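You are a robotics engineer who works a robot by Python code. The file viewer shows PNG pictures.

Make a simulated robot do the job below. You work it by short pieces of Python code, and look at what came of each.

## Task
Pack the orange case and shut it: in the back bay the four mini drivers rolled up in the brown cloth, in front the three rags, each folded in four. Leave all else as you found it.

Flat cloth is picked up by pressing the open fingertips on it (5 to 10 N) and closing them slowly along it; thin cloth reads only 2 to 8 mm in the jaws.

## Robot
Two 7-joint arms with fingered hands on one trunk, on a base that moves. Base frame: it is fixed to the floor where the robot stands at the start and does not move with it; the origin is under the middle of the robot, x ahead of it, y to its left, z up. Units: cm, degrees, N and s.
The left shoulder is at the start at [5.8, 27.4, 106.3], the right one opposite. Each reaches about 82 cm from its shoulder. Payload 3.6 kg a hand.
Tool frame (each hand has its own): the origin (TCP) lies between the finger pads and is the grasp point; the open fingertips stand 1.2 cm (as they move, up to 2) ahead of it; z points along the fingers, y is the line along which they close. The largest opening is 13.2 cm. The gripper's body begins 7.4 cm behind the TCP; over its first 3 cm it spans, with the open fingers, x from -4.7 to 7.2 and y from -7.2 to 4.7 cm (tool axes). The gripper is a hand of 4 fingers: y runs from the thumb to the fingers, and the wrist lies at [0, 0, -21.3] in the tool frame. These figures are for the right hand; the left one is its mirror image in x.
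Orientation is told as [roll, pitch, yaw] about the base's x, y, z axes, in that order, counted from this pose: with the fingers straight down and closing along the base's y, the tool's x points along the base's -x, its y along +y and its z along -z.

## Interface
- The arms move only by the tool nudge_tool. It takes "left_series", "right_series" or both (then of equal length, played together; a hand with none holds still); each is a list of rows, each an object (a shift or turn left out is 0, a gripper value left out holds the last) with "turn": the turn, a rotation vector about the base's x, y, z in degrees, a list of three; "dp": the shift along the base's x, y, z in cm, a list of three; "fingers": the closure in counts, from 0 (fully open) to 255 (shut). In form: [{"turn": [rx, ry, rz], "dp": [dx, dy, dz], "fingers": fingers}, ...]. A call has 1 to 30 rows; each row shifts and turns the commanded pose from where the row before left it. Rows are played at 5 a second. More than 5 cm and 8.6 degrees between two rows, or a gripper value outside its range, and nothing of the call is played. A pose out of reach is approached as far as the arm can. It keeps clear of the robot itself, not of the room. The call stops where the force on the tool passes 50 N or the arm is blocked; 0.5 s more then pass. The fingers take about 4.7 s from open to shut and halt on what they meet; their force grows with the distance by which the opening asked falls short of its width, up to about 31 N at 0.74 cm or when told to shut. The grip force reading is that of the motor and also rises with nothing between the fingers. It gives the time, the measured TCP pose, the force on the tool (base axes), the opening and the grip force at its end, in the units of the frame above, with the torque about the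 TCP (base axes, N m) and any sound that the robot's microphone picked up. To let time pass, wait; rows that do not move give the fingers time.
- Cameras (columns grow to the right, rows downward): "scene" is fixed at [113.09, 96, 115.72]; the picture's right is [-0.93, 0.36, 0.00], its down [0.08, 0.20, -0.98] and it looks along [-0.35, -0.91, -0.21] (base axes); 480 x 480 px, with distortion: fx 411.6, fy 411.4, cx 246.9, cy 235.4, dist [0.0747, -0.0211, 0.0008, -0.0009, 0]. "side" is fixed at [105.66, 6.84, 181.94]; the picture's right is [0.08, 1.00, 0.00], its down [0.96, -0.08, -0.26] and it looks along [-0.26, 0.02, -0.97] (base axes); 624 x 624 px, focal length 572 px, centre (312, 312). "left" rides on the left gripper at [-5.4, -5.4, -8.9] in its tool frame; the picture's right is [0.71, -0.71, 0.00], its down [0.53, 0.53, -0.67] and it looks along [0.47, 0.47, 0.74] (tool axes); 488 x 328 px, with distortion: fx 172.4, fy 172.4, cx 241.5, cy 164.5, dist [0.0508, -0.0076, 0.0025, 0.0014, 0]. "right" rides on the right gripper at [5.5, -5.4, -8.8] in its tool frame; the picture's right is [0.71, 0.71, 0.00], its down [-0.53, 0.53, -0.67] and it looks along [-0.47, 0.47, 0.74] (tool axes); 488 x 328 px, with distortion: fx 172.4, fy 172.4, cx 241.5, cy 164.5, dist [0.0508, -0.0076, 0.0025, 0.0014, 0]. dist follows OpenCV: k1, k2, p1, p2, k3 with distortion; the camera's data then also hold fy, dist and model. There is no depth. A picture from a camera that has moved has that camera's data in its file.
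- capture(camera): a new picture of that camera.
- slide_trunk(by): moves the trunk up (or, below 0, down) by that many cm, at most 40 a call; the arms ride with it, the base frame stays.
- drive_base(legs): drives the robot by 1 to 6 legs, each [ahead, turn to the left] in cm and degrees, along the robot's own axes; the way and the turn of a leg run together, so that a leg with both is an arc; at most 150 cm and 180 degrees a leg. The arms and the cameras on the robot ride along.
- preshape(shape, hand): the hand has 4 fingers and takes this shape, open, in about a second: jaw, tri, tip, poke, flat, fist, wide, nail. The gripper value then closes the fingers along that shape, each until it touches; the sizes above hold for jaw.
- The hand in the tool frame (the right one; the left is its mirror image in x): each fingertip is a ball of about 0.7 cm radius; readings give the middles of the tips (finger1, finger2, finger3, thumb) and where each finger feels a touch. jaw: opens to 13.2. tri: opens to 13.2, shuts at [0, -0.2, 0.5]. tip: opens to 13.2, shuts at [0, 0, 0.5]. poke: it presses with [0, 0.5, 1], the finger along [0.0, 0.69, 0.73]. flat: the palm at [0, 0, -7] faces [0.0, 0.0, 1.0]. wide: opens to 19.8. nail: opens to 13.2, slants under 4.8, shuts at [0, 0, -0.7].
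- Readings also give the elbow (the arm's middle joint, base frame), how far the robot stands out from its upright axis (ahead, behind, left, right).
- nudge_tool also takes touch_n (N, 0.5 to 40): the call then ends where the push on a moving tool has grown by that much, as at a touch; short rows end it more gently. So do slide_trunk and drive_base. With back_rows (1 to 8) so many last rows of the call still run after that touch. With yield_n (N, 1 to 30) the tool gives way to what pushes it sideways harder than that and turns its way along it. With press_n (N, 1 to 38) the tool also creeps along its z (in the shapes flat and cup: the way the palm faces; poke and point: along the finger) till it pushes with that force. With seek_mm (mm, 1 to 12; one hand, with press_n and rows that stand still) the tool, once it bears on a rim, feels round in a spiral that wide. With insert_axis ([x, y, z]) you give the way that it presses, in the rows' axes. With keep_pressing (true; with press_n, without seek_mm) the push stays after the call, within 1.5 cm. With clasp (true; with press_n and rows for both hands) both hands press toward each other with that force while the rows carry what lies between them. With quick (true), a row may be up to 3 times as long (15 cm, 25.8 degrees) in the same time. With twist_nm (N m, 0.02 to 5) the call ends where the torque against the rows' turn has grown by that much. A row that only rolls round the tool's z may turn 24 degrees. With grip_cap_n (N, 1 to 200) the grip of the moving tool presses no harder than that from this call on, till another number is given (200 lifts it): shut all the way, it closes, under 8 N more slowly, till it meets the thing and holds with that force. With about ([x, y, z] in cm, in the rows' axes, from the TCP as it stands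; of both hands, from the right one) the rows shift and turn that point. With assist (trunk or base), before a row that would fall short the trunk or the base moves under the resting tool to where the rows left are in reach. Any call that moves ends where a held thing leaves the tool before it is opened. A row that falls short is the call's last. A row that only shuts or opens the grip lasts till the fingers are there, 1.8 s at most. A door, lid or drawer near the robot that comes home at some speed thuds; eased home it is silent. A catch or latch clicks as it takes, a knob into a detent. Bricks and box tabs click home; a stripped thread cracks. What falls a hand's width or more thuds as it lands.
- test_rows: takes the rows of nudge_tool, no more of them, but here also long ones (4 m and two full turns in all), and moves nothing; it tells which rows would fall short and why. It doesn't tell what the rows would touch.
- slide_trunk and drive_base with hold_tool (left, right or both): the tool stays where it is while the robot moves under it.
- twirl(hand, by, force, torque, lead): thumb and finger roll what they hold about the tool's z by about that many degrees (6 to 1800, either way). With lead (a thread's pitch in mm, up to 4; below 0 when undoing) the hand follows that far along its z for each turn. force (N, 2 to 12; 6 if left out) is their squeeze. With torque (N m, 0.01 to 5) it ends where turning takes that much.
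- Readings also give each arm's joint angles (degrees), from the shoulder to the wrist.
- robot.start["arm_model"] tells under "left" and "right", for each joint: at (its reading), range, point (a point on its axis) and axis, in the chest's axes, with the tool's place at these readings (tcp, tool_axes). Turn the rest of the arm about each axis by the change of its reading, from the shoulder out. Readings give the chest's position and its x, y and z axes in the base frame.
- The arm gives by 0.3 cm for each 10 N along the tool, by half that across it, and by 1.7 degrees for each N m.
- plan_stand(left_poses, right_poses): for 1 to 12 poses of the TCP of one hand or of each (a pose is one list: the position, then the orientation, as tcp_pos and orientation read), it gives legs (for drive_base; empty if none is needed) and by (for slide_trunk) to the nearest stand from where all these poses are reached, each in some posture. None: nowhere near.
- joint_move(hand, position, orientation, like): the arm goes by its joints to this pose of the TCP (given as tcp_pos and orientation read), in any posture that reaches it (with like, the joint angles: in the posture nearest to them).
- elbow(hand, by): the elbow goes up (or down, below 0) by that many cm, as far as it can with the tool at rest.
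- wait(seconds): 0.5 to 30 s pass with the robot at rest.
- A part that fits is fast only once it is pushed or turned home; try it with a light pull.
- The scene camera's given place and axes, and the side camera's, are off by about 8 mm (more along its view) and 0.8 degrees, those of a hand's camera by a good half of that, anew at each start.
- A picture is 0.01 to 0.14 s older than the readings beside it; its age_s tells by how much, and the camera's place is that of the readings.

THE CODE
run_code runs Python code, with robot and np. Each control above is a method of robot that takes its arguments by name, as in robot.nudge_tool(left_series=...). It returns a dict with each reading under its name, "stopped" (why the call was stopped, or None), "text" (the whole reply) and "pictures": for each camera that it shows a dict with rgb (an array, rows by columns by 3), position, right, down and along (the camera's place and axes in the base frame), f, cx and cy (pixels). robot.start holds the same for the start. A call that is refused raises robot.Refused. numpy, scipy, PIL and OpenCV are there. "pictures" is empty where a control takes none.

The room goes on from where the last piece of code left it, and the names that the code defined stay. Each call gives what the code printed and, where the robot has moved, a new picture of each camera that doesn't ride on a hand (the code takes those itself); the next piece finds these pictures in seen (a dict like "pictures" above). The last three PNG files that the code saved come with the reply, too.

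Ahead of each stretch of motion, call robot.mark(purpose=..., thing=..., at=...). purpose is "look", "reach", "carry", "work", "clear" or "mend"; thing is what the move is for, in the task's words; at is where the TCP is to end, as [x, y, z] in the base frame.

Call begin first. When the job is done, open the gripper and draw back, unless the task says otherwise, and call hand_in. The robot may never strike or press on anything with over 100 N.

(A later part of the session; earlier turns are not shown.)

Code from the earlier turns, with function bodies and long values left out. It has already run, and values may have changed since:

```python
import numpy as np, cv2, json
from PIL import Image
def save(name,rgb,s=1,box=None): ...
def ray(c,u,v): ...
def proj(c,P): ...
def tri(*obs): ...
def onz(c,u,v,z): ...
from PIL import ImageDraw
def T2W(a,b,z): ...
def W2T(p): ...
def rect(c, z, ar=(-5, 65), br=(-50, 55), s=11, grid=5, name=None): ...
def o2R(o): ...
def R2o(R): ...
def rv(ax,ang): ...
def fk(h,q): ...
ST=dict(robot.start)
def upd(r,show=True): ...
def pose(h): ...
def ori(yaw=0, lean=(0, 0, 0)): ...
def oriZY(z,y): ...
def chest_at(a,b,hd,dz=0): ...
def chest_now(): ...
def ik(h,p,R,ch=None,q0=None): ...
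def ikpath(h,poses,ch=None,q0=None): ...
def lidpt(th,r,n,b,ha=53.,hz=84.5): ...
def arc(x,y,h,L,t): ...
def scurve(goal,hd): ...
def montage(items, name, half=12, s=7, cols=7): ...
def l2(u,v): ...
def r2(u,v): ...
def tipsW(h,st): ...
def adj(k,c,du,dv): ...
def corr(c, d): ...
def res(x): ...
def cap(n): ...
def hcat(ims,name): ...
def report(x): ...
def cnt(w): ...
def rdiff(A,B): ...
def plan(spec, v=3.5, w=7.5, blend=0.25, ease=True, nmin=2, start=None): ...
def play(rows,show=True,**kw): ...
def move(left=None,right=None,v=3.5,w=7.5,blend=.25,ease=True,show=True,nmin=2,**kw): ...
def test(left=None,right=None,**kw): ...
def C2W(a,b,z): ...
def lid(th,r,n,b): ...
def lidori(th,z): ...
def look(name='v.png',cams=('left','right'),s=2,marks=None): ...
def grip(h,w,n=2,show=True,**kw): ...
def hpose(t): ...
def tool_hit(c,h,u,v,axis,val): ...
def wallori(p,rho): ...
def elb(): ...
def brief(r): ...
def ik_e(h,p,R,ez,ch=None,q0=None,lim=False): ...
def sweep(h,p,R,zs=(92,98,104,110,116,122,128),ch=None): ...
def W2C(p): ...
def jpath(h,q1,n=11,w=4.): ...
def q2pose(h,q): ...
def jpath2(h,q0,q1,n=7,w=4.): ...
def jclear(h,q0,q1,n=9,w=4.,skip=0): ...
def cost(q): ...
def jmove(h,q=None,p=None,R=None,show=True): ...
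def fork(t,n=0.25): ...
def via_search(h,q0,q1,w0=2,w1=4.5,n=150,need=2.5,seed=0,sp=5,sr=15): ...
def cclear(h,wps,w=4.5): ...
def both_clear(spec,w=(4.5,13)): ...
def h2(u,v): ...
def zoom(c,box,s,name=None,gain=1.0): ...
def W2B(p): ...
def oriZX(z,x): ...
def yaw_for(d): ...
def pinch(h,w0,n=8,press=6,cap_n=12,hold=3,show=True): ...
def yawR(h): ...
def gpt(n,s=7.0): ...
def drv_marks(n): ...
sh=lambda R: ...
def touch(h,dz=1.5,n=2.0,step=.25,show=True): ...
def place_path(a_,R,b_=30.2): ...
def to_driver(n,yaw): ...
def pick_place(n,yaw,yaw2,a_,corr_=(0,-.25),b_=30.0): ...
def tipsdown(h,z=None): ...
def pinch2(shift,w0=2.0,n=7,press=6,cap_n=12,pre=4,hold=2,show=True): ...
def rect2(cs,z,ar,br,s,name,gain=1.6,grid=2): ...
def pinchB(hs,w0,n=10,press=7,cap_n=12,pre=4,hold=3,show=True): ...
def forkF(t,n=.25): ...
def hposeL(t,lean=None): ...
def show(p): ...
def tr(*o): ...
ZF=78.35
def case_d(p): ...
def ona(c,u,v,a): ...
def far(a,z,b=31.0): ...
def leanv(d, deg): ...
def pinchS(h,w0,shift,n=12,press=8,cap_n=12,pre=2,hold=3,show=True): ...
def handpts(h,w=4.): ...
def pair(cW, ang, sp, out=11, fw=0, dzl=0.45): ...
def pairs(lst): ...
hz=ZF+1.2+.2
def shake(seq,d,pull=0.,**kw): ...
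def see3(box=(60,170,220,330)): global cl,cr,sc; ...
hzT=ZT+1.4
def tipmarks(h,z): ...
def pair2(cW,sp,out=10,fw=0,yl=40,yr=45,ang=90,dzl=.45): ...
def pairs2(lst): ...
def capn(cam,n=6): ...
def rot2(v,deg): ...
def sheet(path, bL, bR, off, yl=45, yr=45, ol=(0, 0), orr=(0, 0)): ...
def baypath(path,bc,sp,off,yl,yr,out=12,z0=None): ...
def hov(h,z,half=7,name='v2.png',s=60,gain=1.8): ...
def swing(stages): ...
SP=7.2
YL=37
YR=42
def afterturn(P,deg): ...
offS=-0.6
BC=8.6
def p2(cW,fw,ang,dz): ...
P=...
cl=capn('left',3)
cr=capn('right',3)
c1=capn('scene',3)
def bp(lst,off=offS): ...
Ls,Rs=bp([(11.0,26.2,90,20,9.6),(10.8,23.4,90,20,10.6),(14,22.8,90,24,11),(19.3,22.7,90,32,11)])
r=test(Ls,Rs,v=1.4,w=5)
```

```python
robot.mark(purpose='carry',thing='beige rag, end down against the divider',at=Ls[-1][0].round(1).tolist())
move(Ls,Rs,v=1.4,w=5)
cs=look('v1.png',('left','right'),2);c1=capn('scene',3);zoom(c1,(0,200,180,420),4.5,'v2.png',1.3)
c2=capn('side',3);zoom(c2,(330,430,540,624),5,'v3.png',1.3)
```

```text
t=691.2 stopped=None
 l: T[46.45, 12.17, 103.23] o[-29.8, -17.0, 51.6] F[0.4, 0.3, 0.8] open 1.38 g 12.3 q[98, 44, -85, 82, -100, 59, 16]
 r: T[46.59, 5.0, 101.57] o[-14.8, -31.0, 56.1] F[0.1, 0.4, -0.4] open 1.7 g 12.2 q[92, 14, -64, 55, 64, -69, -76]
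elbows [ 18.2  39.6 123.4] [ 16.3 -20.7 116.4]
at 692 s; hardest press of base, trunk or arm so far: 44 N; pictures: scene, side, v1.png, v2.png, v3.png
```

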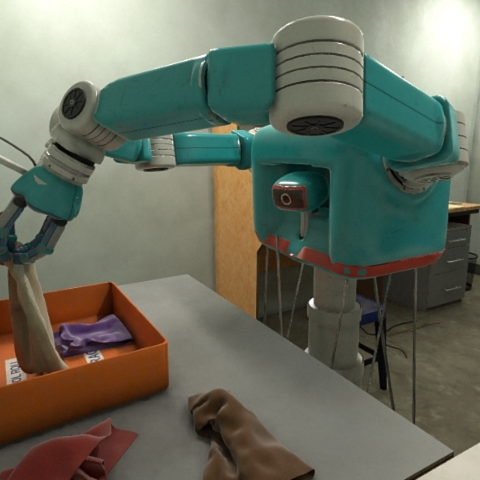

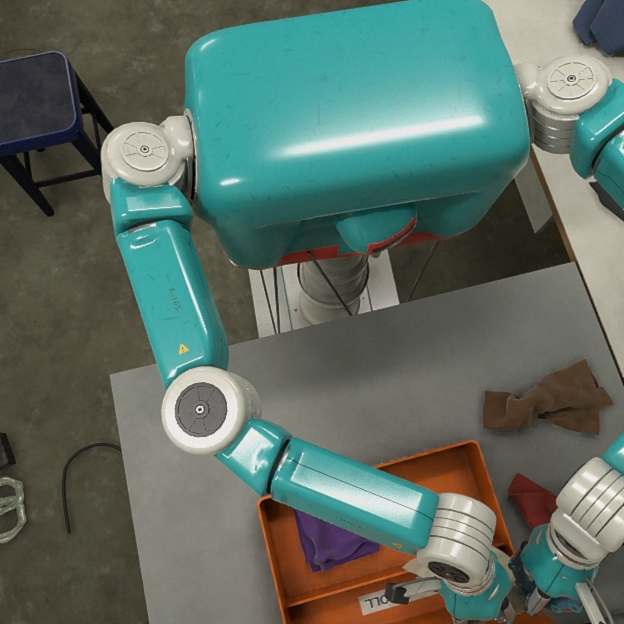

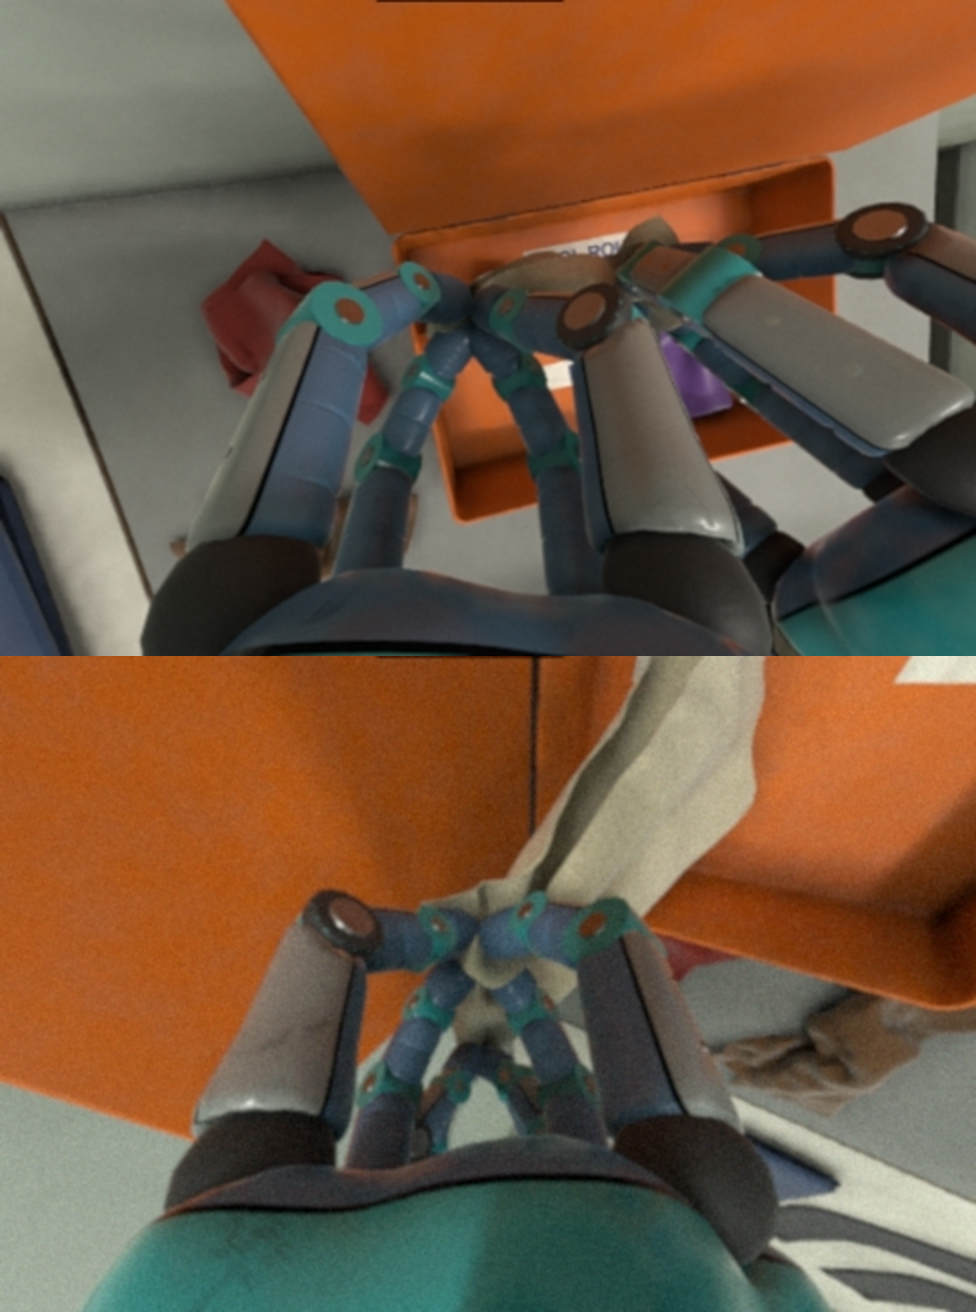

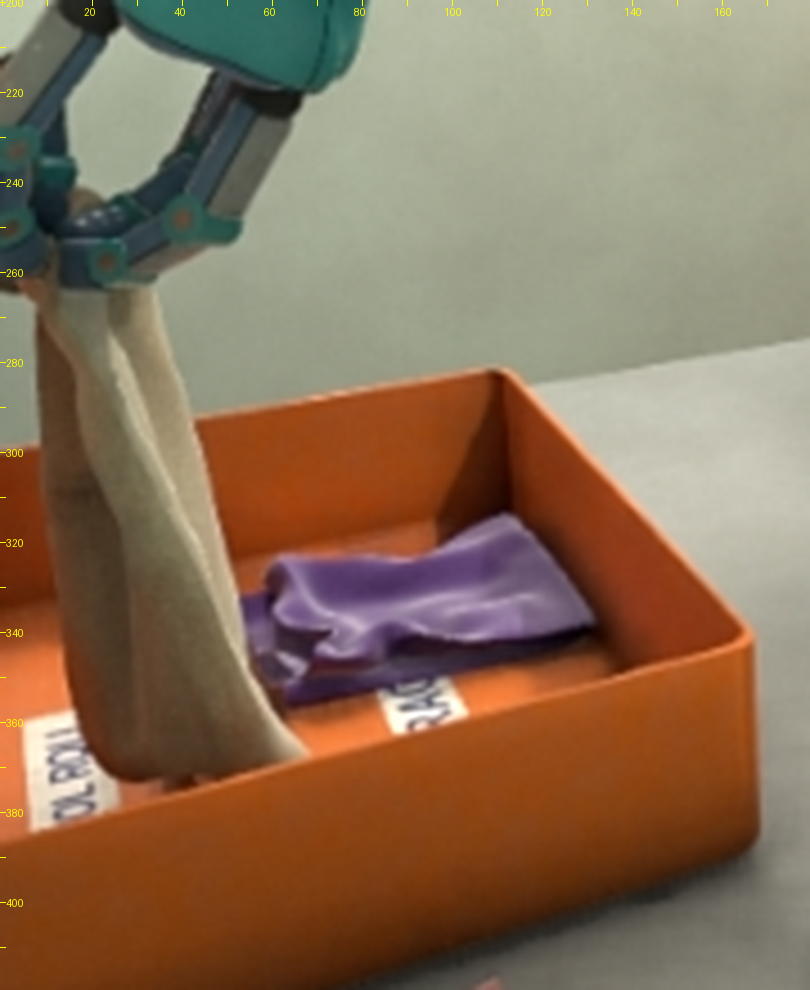

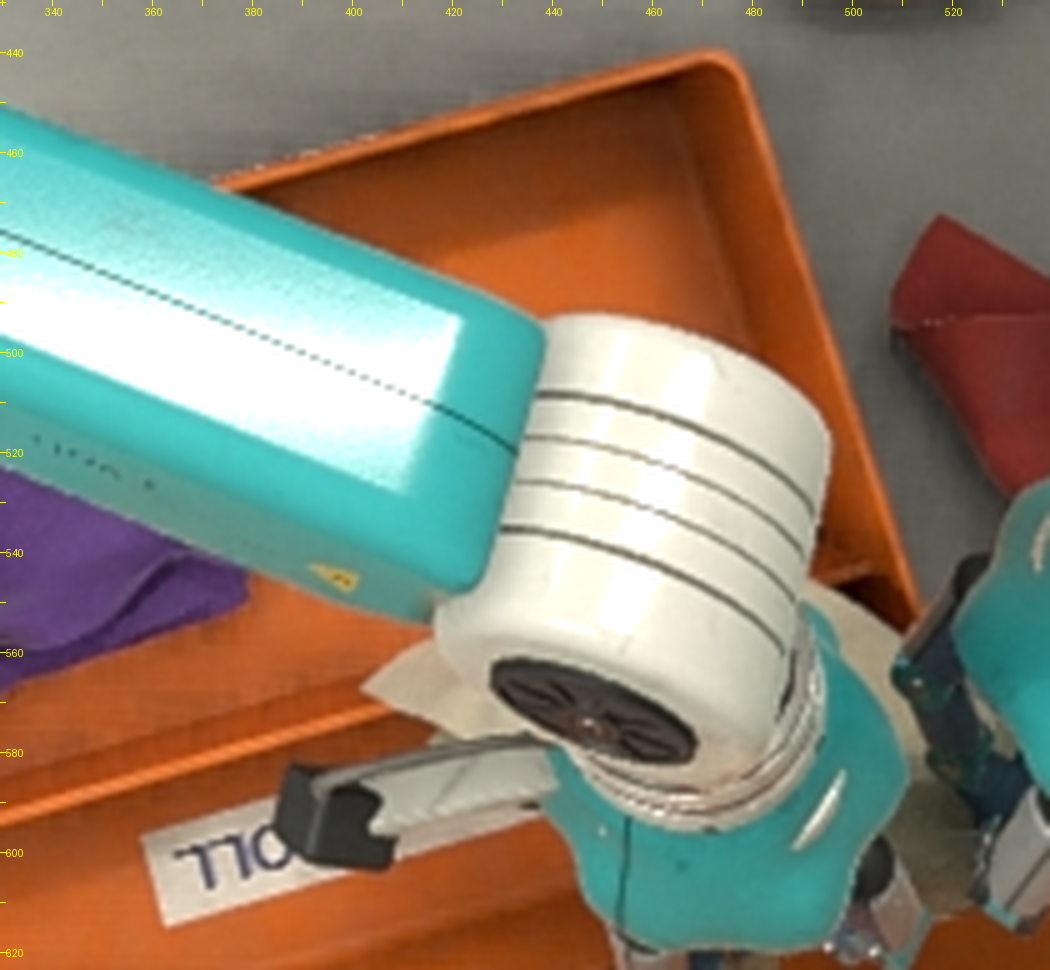

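```python
cr=capn('right',3);cl=capn('left',3)
def ovl(c,box,s,lines,name,gain=1.4):
    I=zoom(c,box,s,None,gain);d=ImageDraw.Draw(I)
    for pts,col in lines:
        for p in pts:
            u,v=proj(c,p)[0];x,y=(u+.5-box[0])*s,(v+.5-box[1])*s;d.ellipse([x-2,y-2,x+2,y+2],fill=col)
    if name:I.save(name)
    return I
ln=[([C2W(16.45,b,83.5) for b in np.arange(-16,17.9,2)],(0,255,0)),([C2W(16.25,b,ZF) for b in np.arange(-16,17.9,2)],(0,255,255))]
ovl(c1,(0,290,100,400),9,ln,'v1.png');ovl(cr,(240,0,420,150),6,ln,'v2.png')
for b in(4,8,12):
    o,dv_=c1['position'],ray(c1,28,372);dv_=dv_[1] if isinstance(dv_,tuple) else dv_
    oc=W2C(o);dc=W2C(o+np.ravel(dv_))-oc;t=(b-oc[1])/dc[1];print((oc+t*dc).round(1))
```

```text
[18.8  4.  80. ]
[18.9  8.  82. ]
[19.  12.  83.9]
at 692 s; hardest press of base, trunk or arm so far: 44 N; pictures: v1.png, v2.png
```

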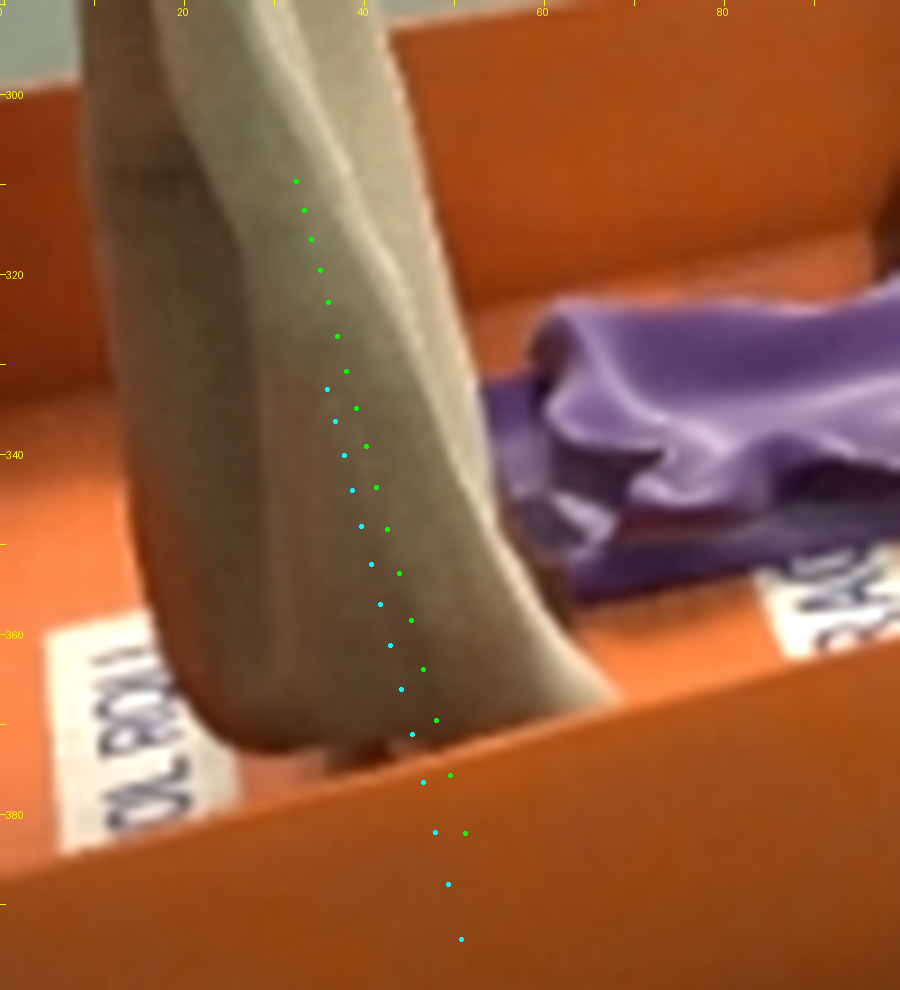

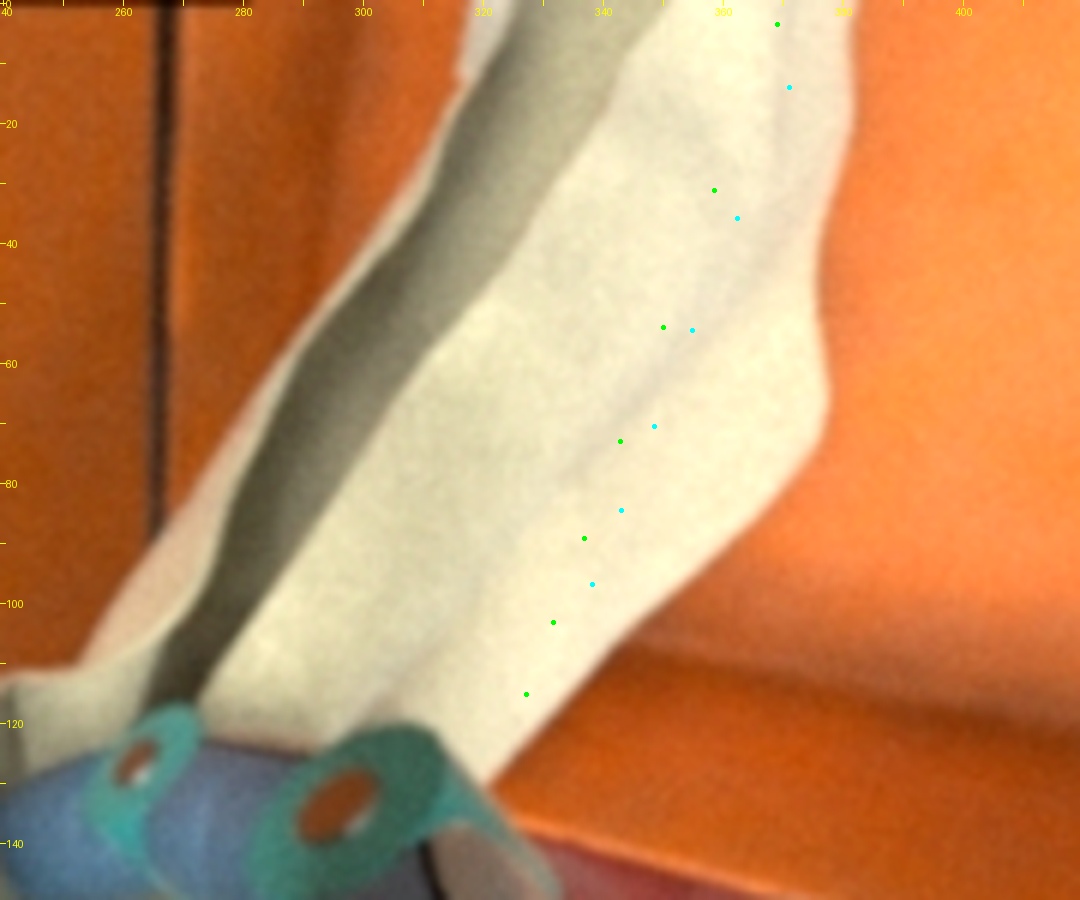

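```python
c2=capn('side',5)
ovl(c2,(380,540,460,610),11,ln,'v1.png',1.3)
for z in(79.5,81,82.5,84):
    print(z,'side',[W2C(onz(c2,u,v,z)).round(1)[:2].tolist() for u,v in[(402,567),(415,578)]],'right',[W2C(onz(cr,u,v,z)).round(1)[:2].tolist() for u,v in[(316,13),(381,10),(376,45),(377,68)]])
```

```text
79.5 side [[16.6, 1.7], [18.7, 3.3]] right [[22.0, 5.7], [15.4, 5.4], [14.5, 8.4], [13.3, 10.8]]
81 side [[16.3, 1.6], [18.4, 3.1]] right [[21.6, 5.3], [15.4, 5.0], [14.5, 7.9], [13.3, 10.1]]
82.5 side [[16.0, 1.4], [18.1, 2.9]] right [[21.2, 4.9], [15.4, 4.7], [14.5, 7.4], [13.4, 9.5]]
84 side [[15.7, 1.2], [17.8, 2.8]] right [[20.8, 4.5], [15.3, 4.3], [14.5, 6.9], [13.5, 8.9]]
at 692 s; hardest press of base, trunk or arm so far: 44 N; pictures: v1.png
```

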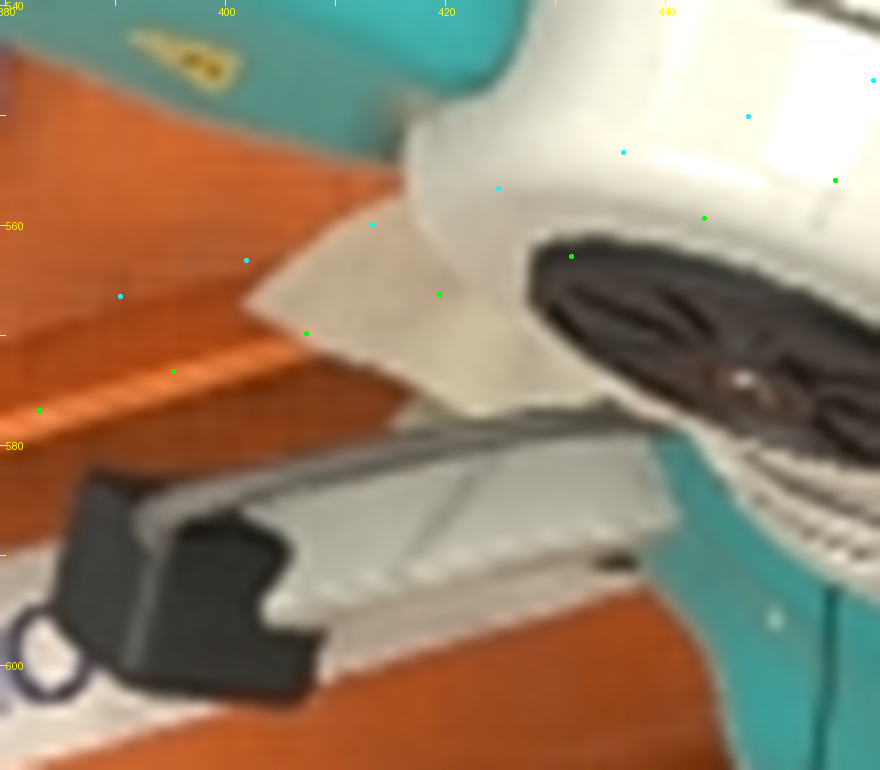

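```python
Ls,Rs=bp([(17,27.5,90,26,11),(13.5,29.2,90,18,11),(10,28.3,90,14,11),(9.8,23.2,90,14,11)])
r=test(Ls,Rs,v=1.8,w=5);both_clear({'left':Ls,'right':Rs},(1.5,1.9))
if 'every row is in reach' in r['text']:
    robot.mark(purpose='mend',thing='beige rag, its end off the divider into the front bay',at=Ls[-1][0].round(1).tolist())
    move(Ls,Rs,v=1.8,w=5)
    cs=look('v1.png',('left','right'),2);c1=capn('scene',3);zoom(c1,(0,200,180,420),4.5,'v2.png',1.3)
```

```text
12 rows: every row is in reach
left fingertips at the last pose, as now bent (base frame): [[114.5, 32.9, 103.6], [113.3, 32.6, 103.4], [113.4, 31.9, 103.8], [114.3, 31.6, 103.8]]
right fingertips at the last pose, as now bent (base frame): [[114.4, 24.6, 101.7], [114.2, 25.9, 101.9], [115.6, 26.0, 102.2], [115.8, 24.7, 101.9]]
min hands, caseL, caseR, tableL, tableR [ 1.5  5.9  5.8 24.2 22.4]
t=695.0 stopped=None
 l: T[36.99, 11.94, 103.84] o[-18.2, -3.6, 47.7] F[0.3, 0.5, 1.0] open 1.38 g 11.5 q[100, 48, -82, 91, -83, 70, 15]
 r: T[37.2, 4.89, 102.16] o[-0.7, -18.3, 52.0] F[0.1, 0.5, -0.3] open 1.7 g 11.9 q[91, 18, -60, 68, 77, -85, -70]
elbows [ 17.2  41.4 125. ] [ 16.4 -23.3 116.8]
at 696 s; hardest press of base, trunk or arm so far: 44 N; pictures: scene, side, v1.png, v2.png
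```

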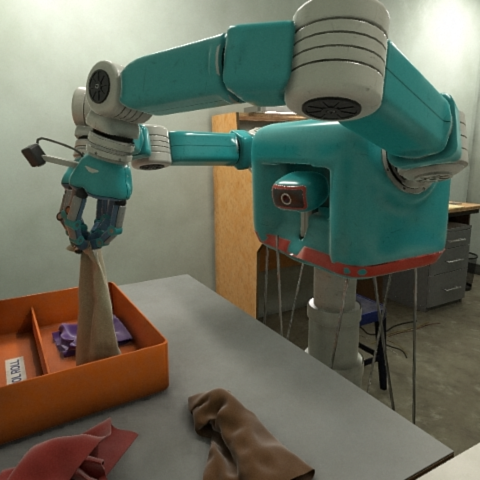

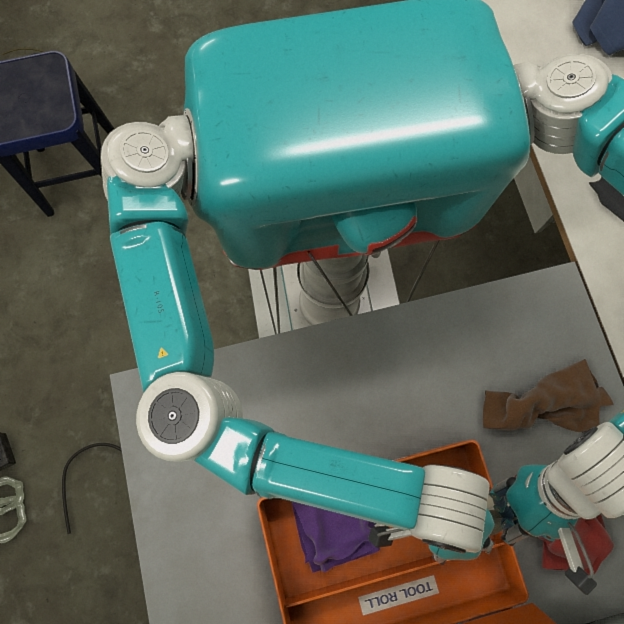

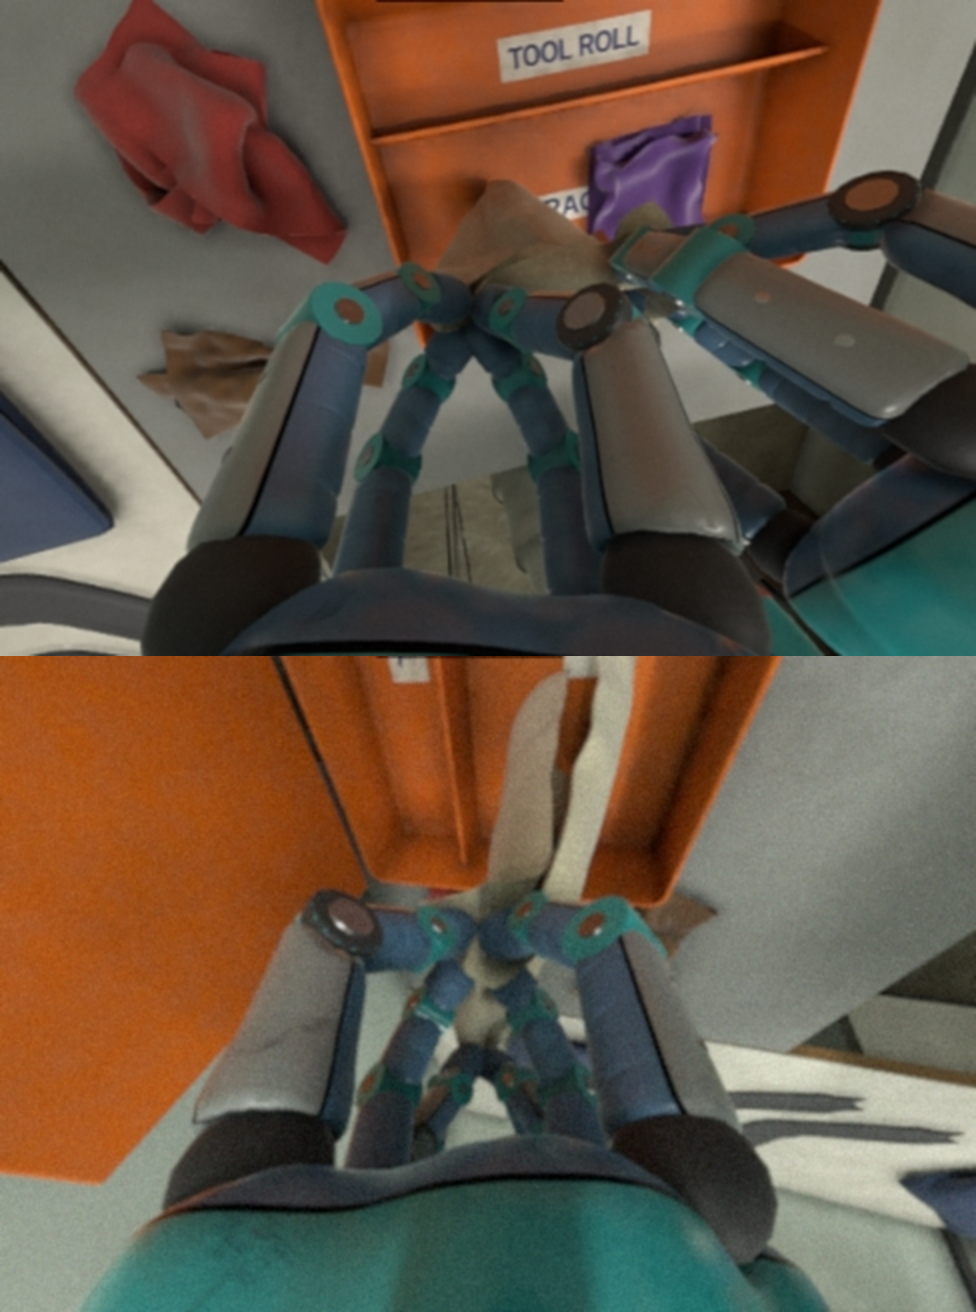

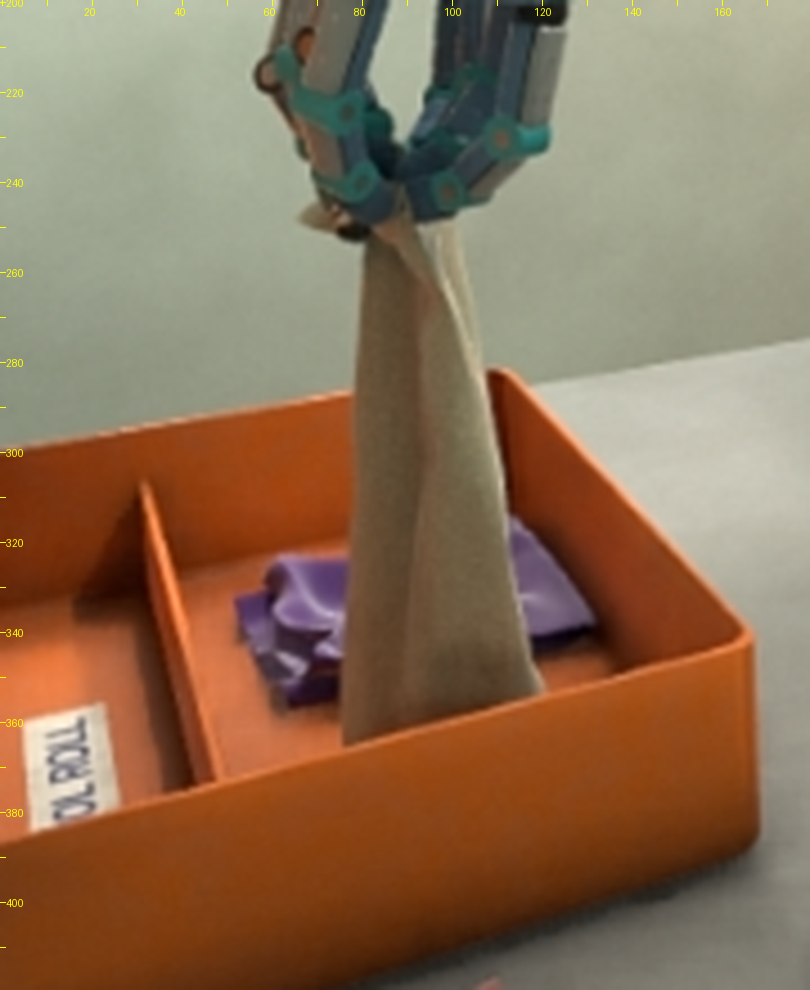

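```python
Ls,Rs=bp([(15,22.8,90,24,11),(20.3,22.5,90,34,11)])
r=test(Ls,Rs,v=1.4,w=5);both_clear({'left':Ls,'right':Rs},(1.5,1.9))
if 'every row is in reach' in r['text']:
    robot.mark(purpose='carry',thing='beige rag, end down against the divider',at=Ls[-1][0].round(1).tolist())
    move(Ls,Rs,v=1.4,w=5)
    cr=capn('right',3);c1=capn('scene',3);c2=capn('side',3)
    ovl(c1,(0,240,120,400),6,ln,'v2.png');ovl(cr,(240,0,440,150),5,ln,'v1.png');ovl(c2,(360,500,530,624),6,ln,'v3.png',1.3)
```

```text
10 rows: every row is in reach
left fingertips at the last pose, as now bent (base frame): [[124.8, 34.8, 103.1], [123.7, 34.5, 102.5], [123.8, 33.7, 102.9], [124.6, 33.5, 103.2]]
right fingertips at the last pose, as now bent (base frame): [[124.9, 26.4, 100.8], [124.6, 27.8, 101.0], [125.8, 27.8, 101.7], [126.1, 26.5, 101.4]]
min hands, caseL, caseR, tableL, tableR [ 1.5  4.5  4.4 23.4 21.6]
t=698.4 stopped=None
 l: T[47.5, 12.17, 103.02] o[-31.3, -18.4, 52.1] F[0.4, 0.4, 1.0] open 1.36 g 12.0 q[97, 44, -85, 81, -103, 57, 16]
 r: T[47.6, 5.07, 101.4] o[-16.3, -32.6, 57.3] F[0.2, 0.5, -0.6] open 1.7 g 11.6 q[91, 13, -64, 54, 62, -67, -76]
elbows [ 18.4  39.4 123. ] [ 16.4 -20.6 116. ]
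at 699 s; hardest press of base, trunk or arm so far: 44 N; pictures: scene, side, v2.png, v1.png, v3.png
```

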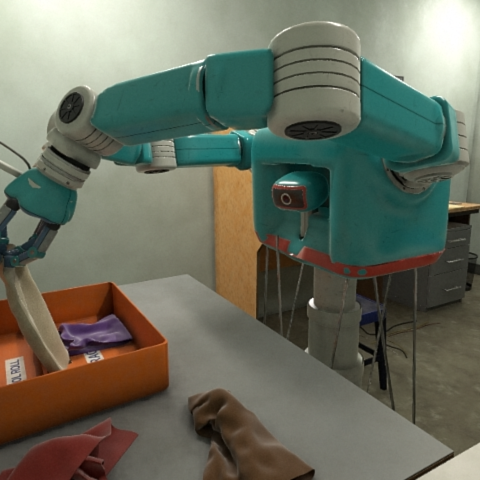

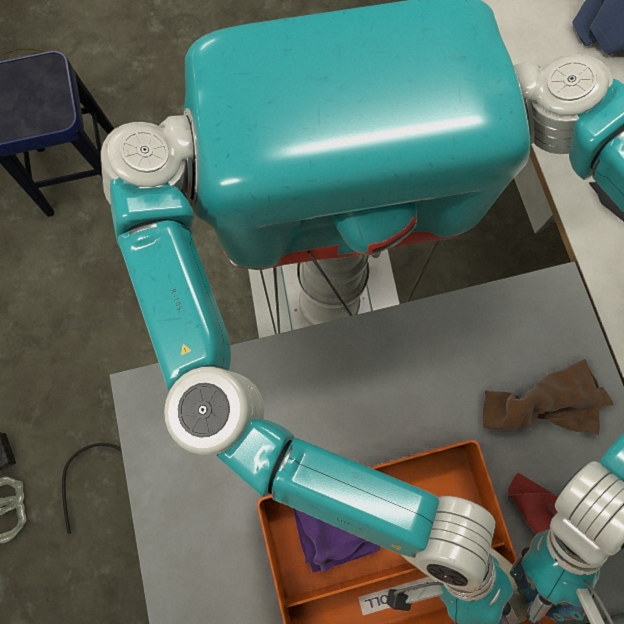

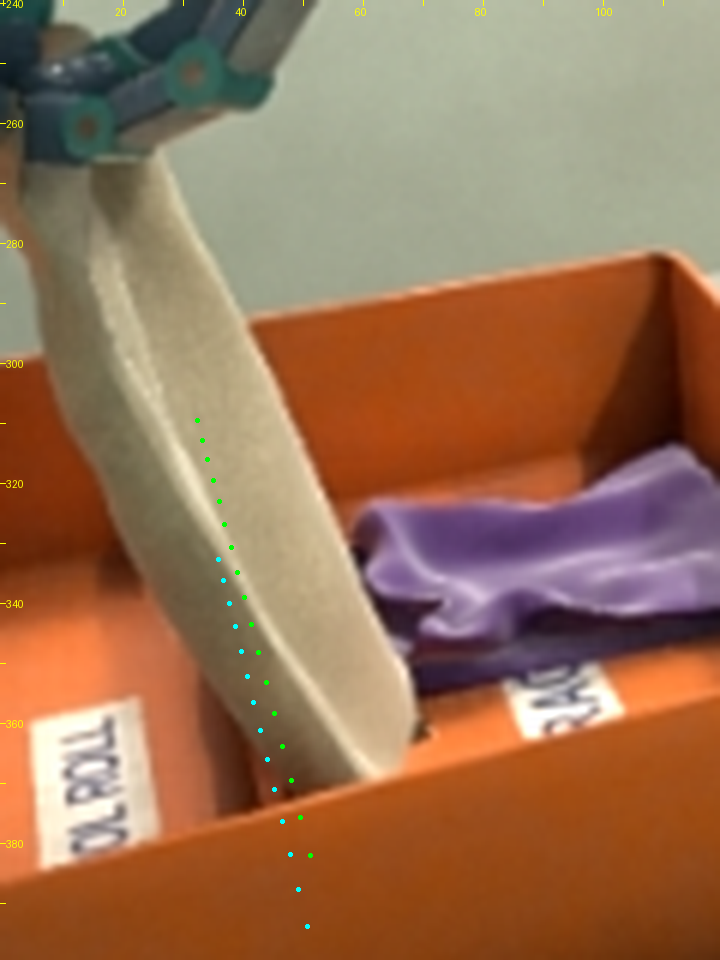

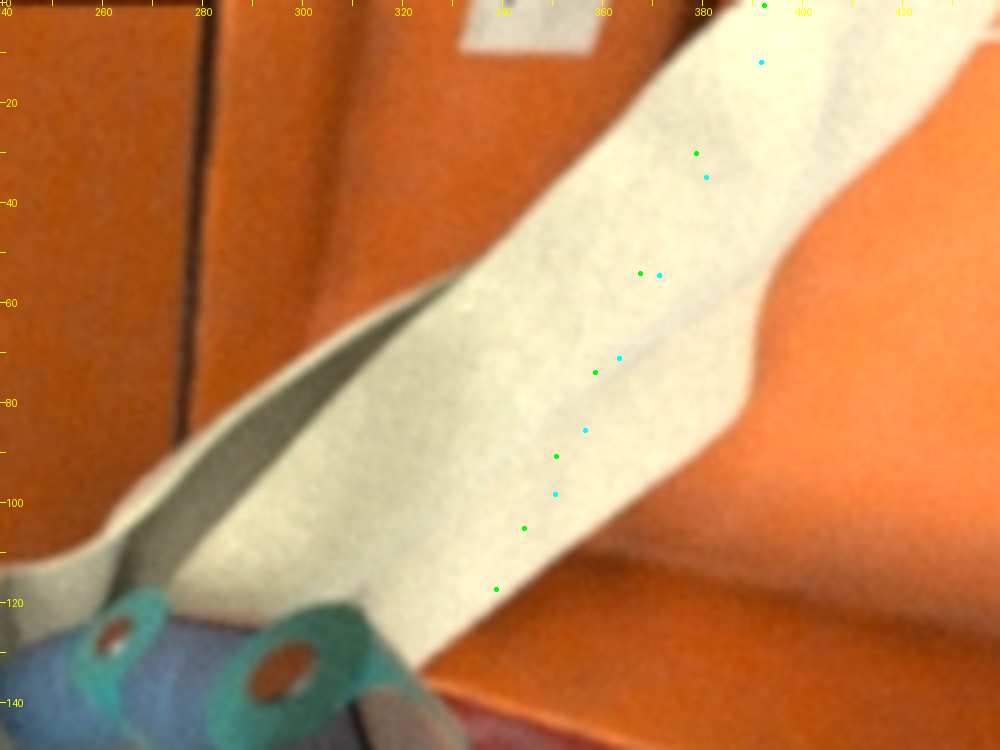

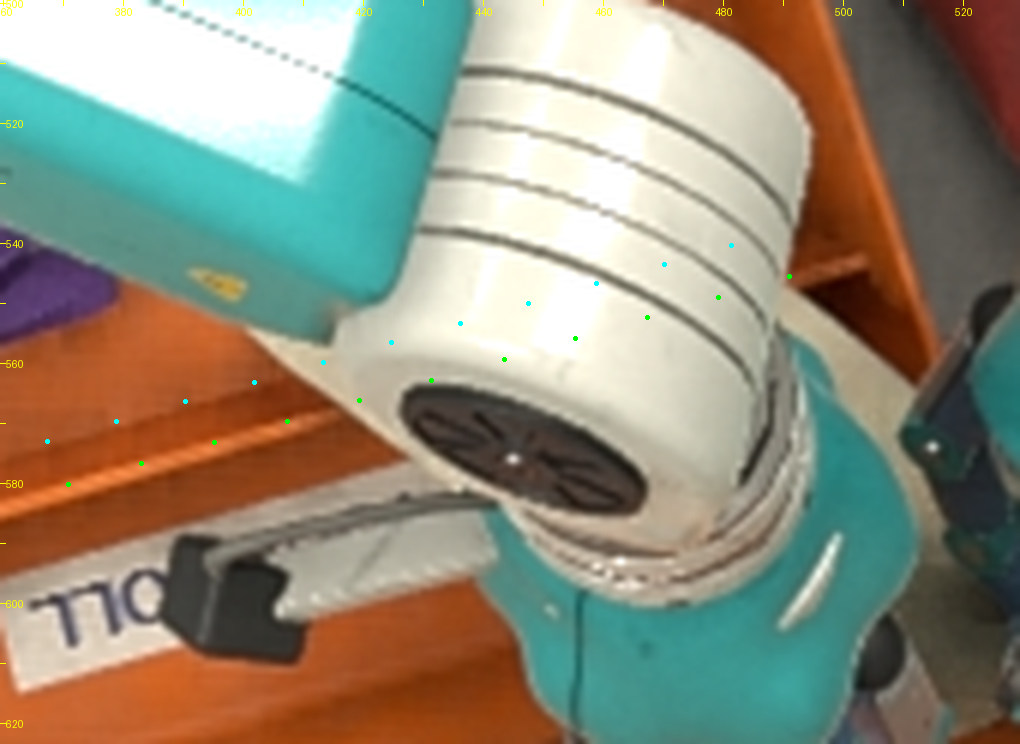

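```python
for z in(79.5,80.5,81.5):
    print(z,'right',[W2C(onz(cr,u,v,z)).round(1)[:2].tolist() for u,v in[(388,82),(391,60),(402,42),(421,25),(436,7)]],'side',W2C(onz(c2,401,554,z)).round(1)[:2],'scene',W2C(onz(c1,71,362,z)).round(1)[:2])
print(W2C(pose('left')[0]),W2C(pose('right')[0]))
```

```text
79.5 right [[13.2, 12.3], [14.1, 9.9], [14.0, 8.1], [13.3, 6.6], [13.1, 5.3]] side [14.6  2.1] scene [12.3  3.4]
80.5 right [[13.2, 11.8], [14.1, 9.5], [14.1, 7.8], [13.4, 6.4], [13.1, 5.1]] side [14.5  2. ] scene [12.5  5.4]
81.5 right [[13.3, 11.3], [14.2, 9.1], [14.1, 7.4], [13.5, 6.1], [13.2, 4.8]] side [14.3  1.9] scene [12.8  7.4]
[ 20.31004008  14.56800148 103.02      ] [ 20.28356688   7.46253182 101.4       ]
at 699 s; hardest press of base, trunk or arm so far: 44 N; pictures: none, as the robot has not moved
```

```python
offS=-0.85
Ls,Rs=bp([(18.3,21.9,90,30,10.8),(17.3,20.3,90,28,10.3),(13.3,19.7,97,20,9.2),(8.3,16.5,108,10,8),(3.9,12.1,105,2,7.3),(5,8.6,85,2,7.1)],offS)
r=test(Ls,Rs,v=1.7,w=5);both_clear({'left':Ls,'right':Rs},(1.5,1.9))
if 'every row is in reach' in r['text']:
    robot.mark(purpose='work',thing='beige rag, second fold in the front bay',at=Ls[-1][0].round(1).tolist())
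    move(Ls,Rs,v=1.7,w=5)
    cr=capn('right',3);cl=capn('left',3);c1=capn('scene',3);c2=capn('side',3)
    A=zoom(cl,(60,0,420,200),2.7,None,1.6);B=zoom(cr,(60,0,420,200),2.7,None,1.4)
    M=Image.new('RGB',(A.width,A.height*2));M.paste(A,(0,0));M.paste(B,(0,A.height));M.save('v1.png')
    rect2([cl,c2],ZF+.5,(26,46),(-8,18),30,'v2.png',1.4);zoom(c1,(20,260,180,400),6,'v3.png',1.3)
```

```text
17 rows: every row is in reach
left fingertips at the last pose, as now bent (base frame): [[110.5, 28.2, 89.0], [109.2, 27.9, 89.1], [109.4, 27.1, 89.4], [110.3, 26.9, 89.4]]
right fingertips at the last pose, as now bent (base frame): [[110.2, 19.8, 87.0], [110.0, 21.2, 87.2], [111.4, 21.3, 87.2], [111.5, 20.0, 86.9]]
min hands, caseL, caseR, tableL, tableR [ 1.5  3.8  2.6 10.1  8. ]
t=702.4 stopped=None
 l: T[32.36, 7.89, 89.4] o[-11.0, 5.6, 46.9] F[0.4, 0.4, 1.0] open 1.36 g 12.0 q[88, 38, -86, 88, -85, 64, 18]
 r: T[32.29, 0.9, 87.29] o[7.4, -9.8, 51.6] F[0.0, 0.5, -0.1] open 1.7 g 12.2 q[74, 21, -64, 75, 77, -81, -72]
elbows [ 19.3  37.8 117. ] [ 15.1 -27.4 108. ]
at 703 s; hardest press of base, trunk or arm so far: 44 N; pictures: scene, side, v1.png, v2.png, v3.png
```

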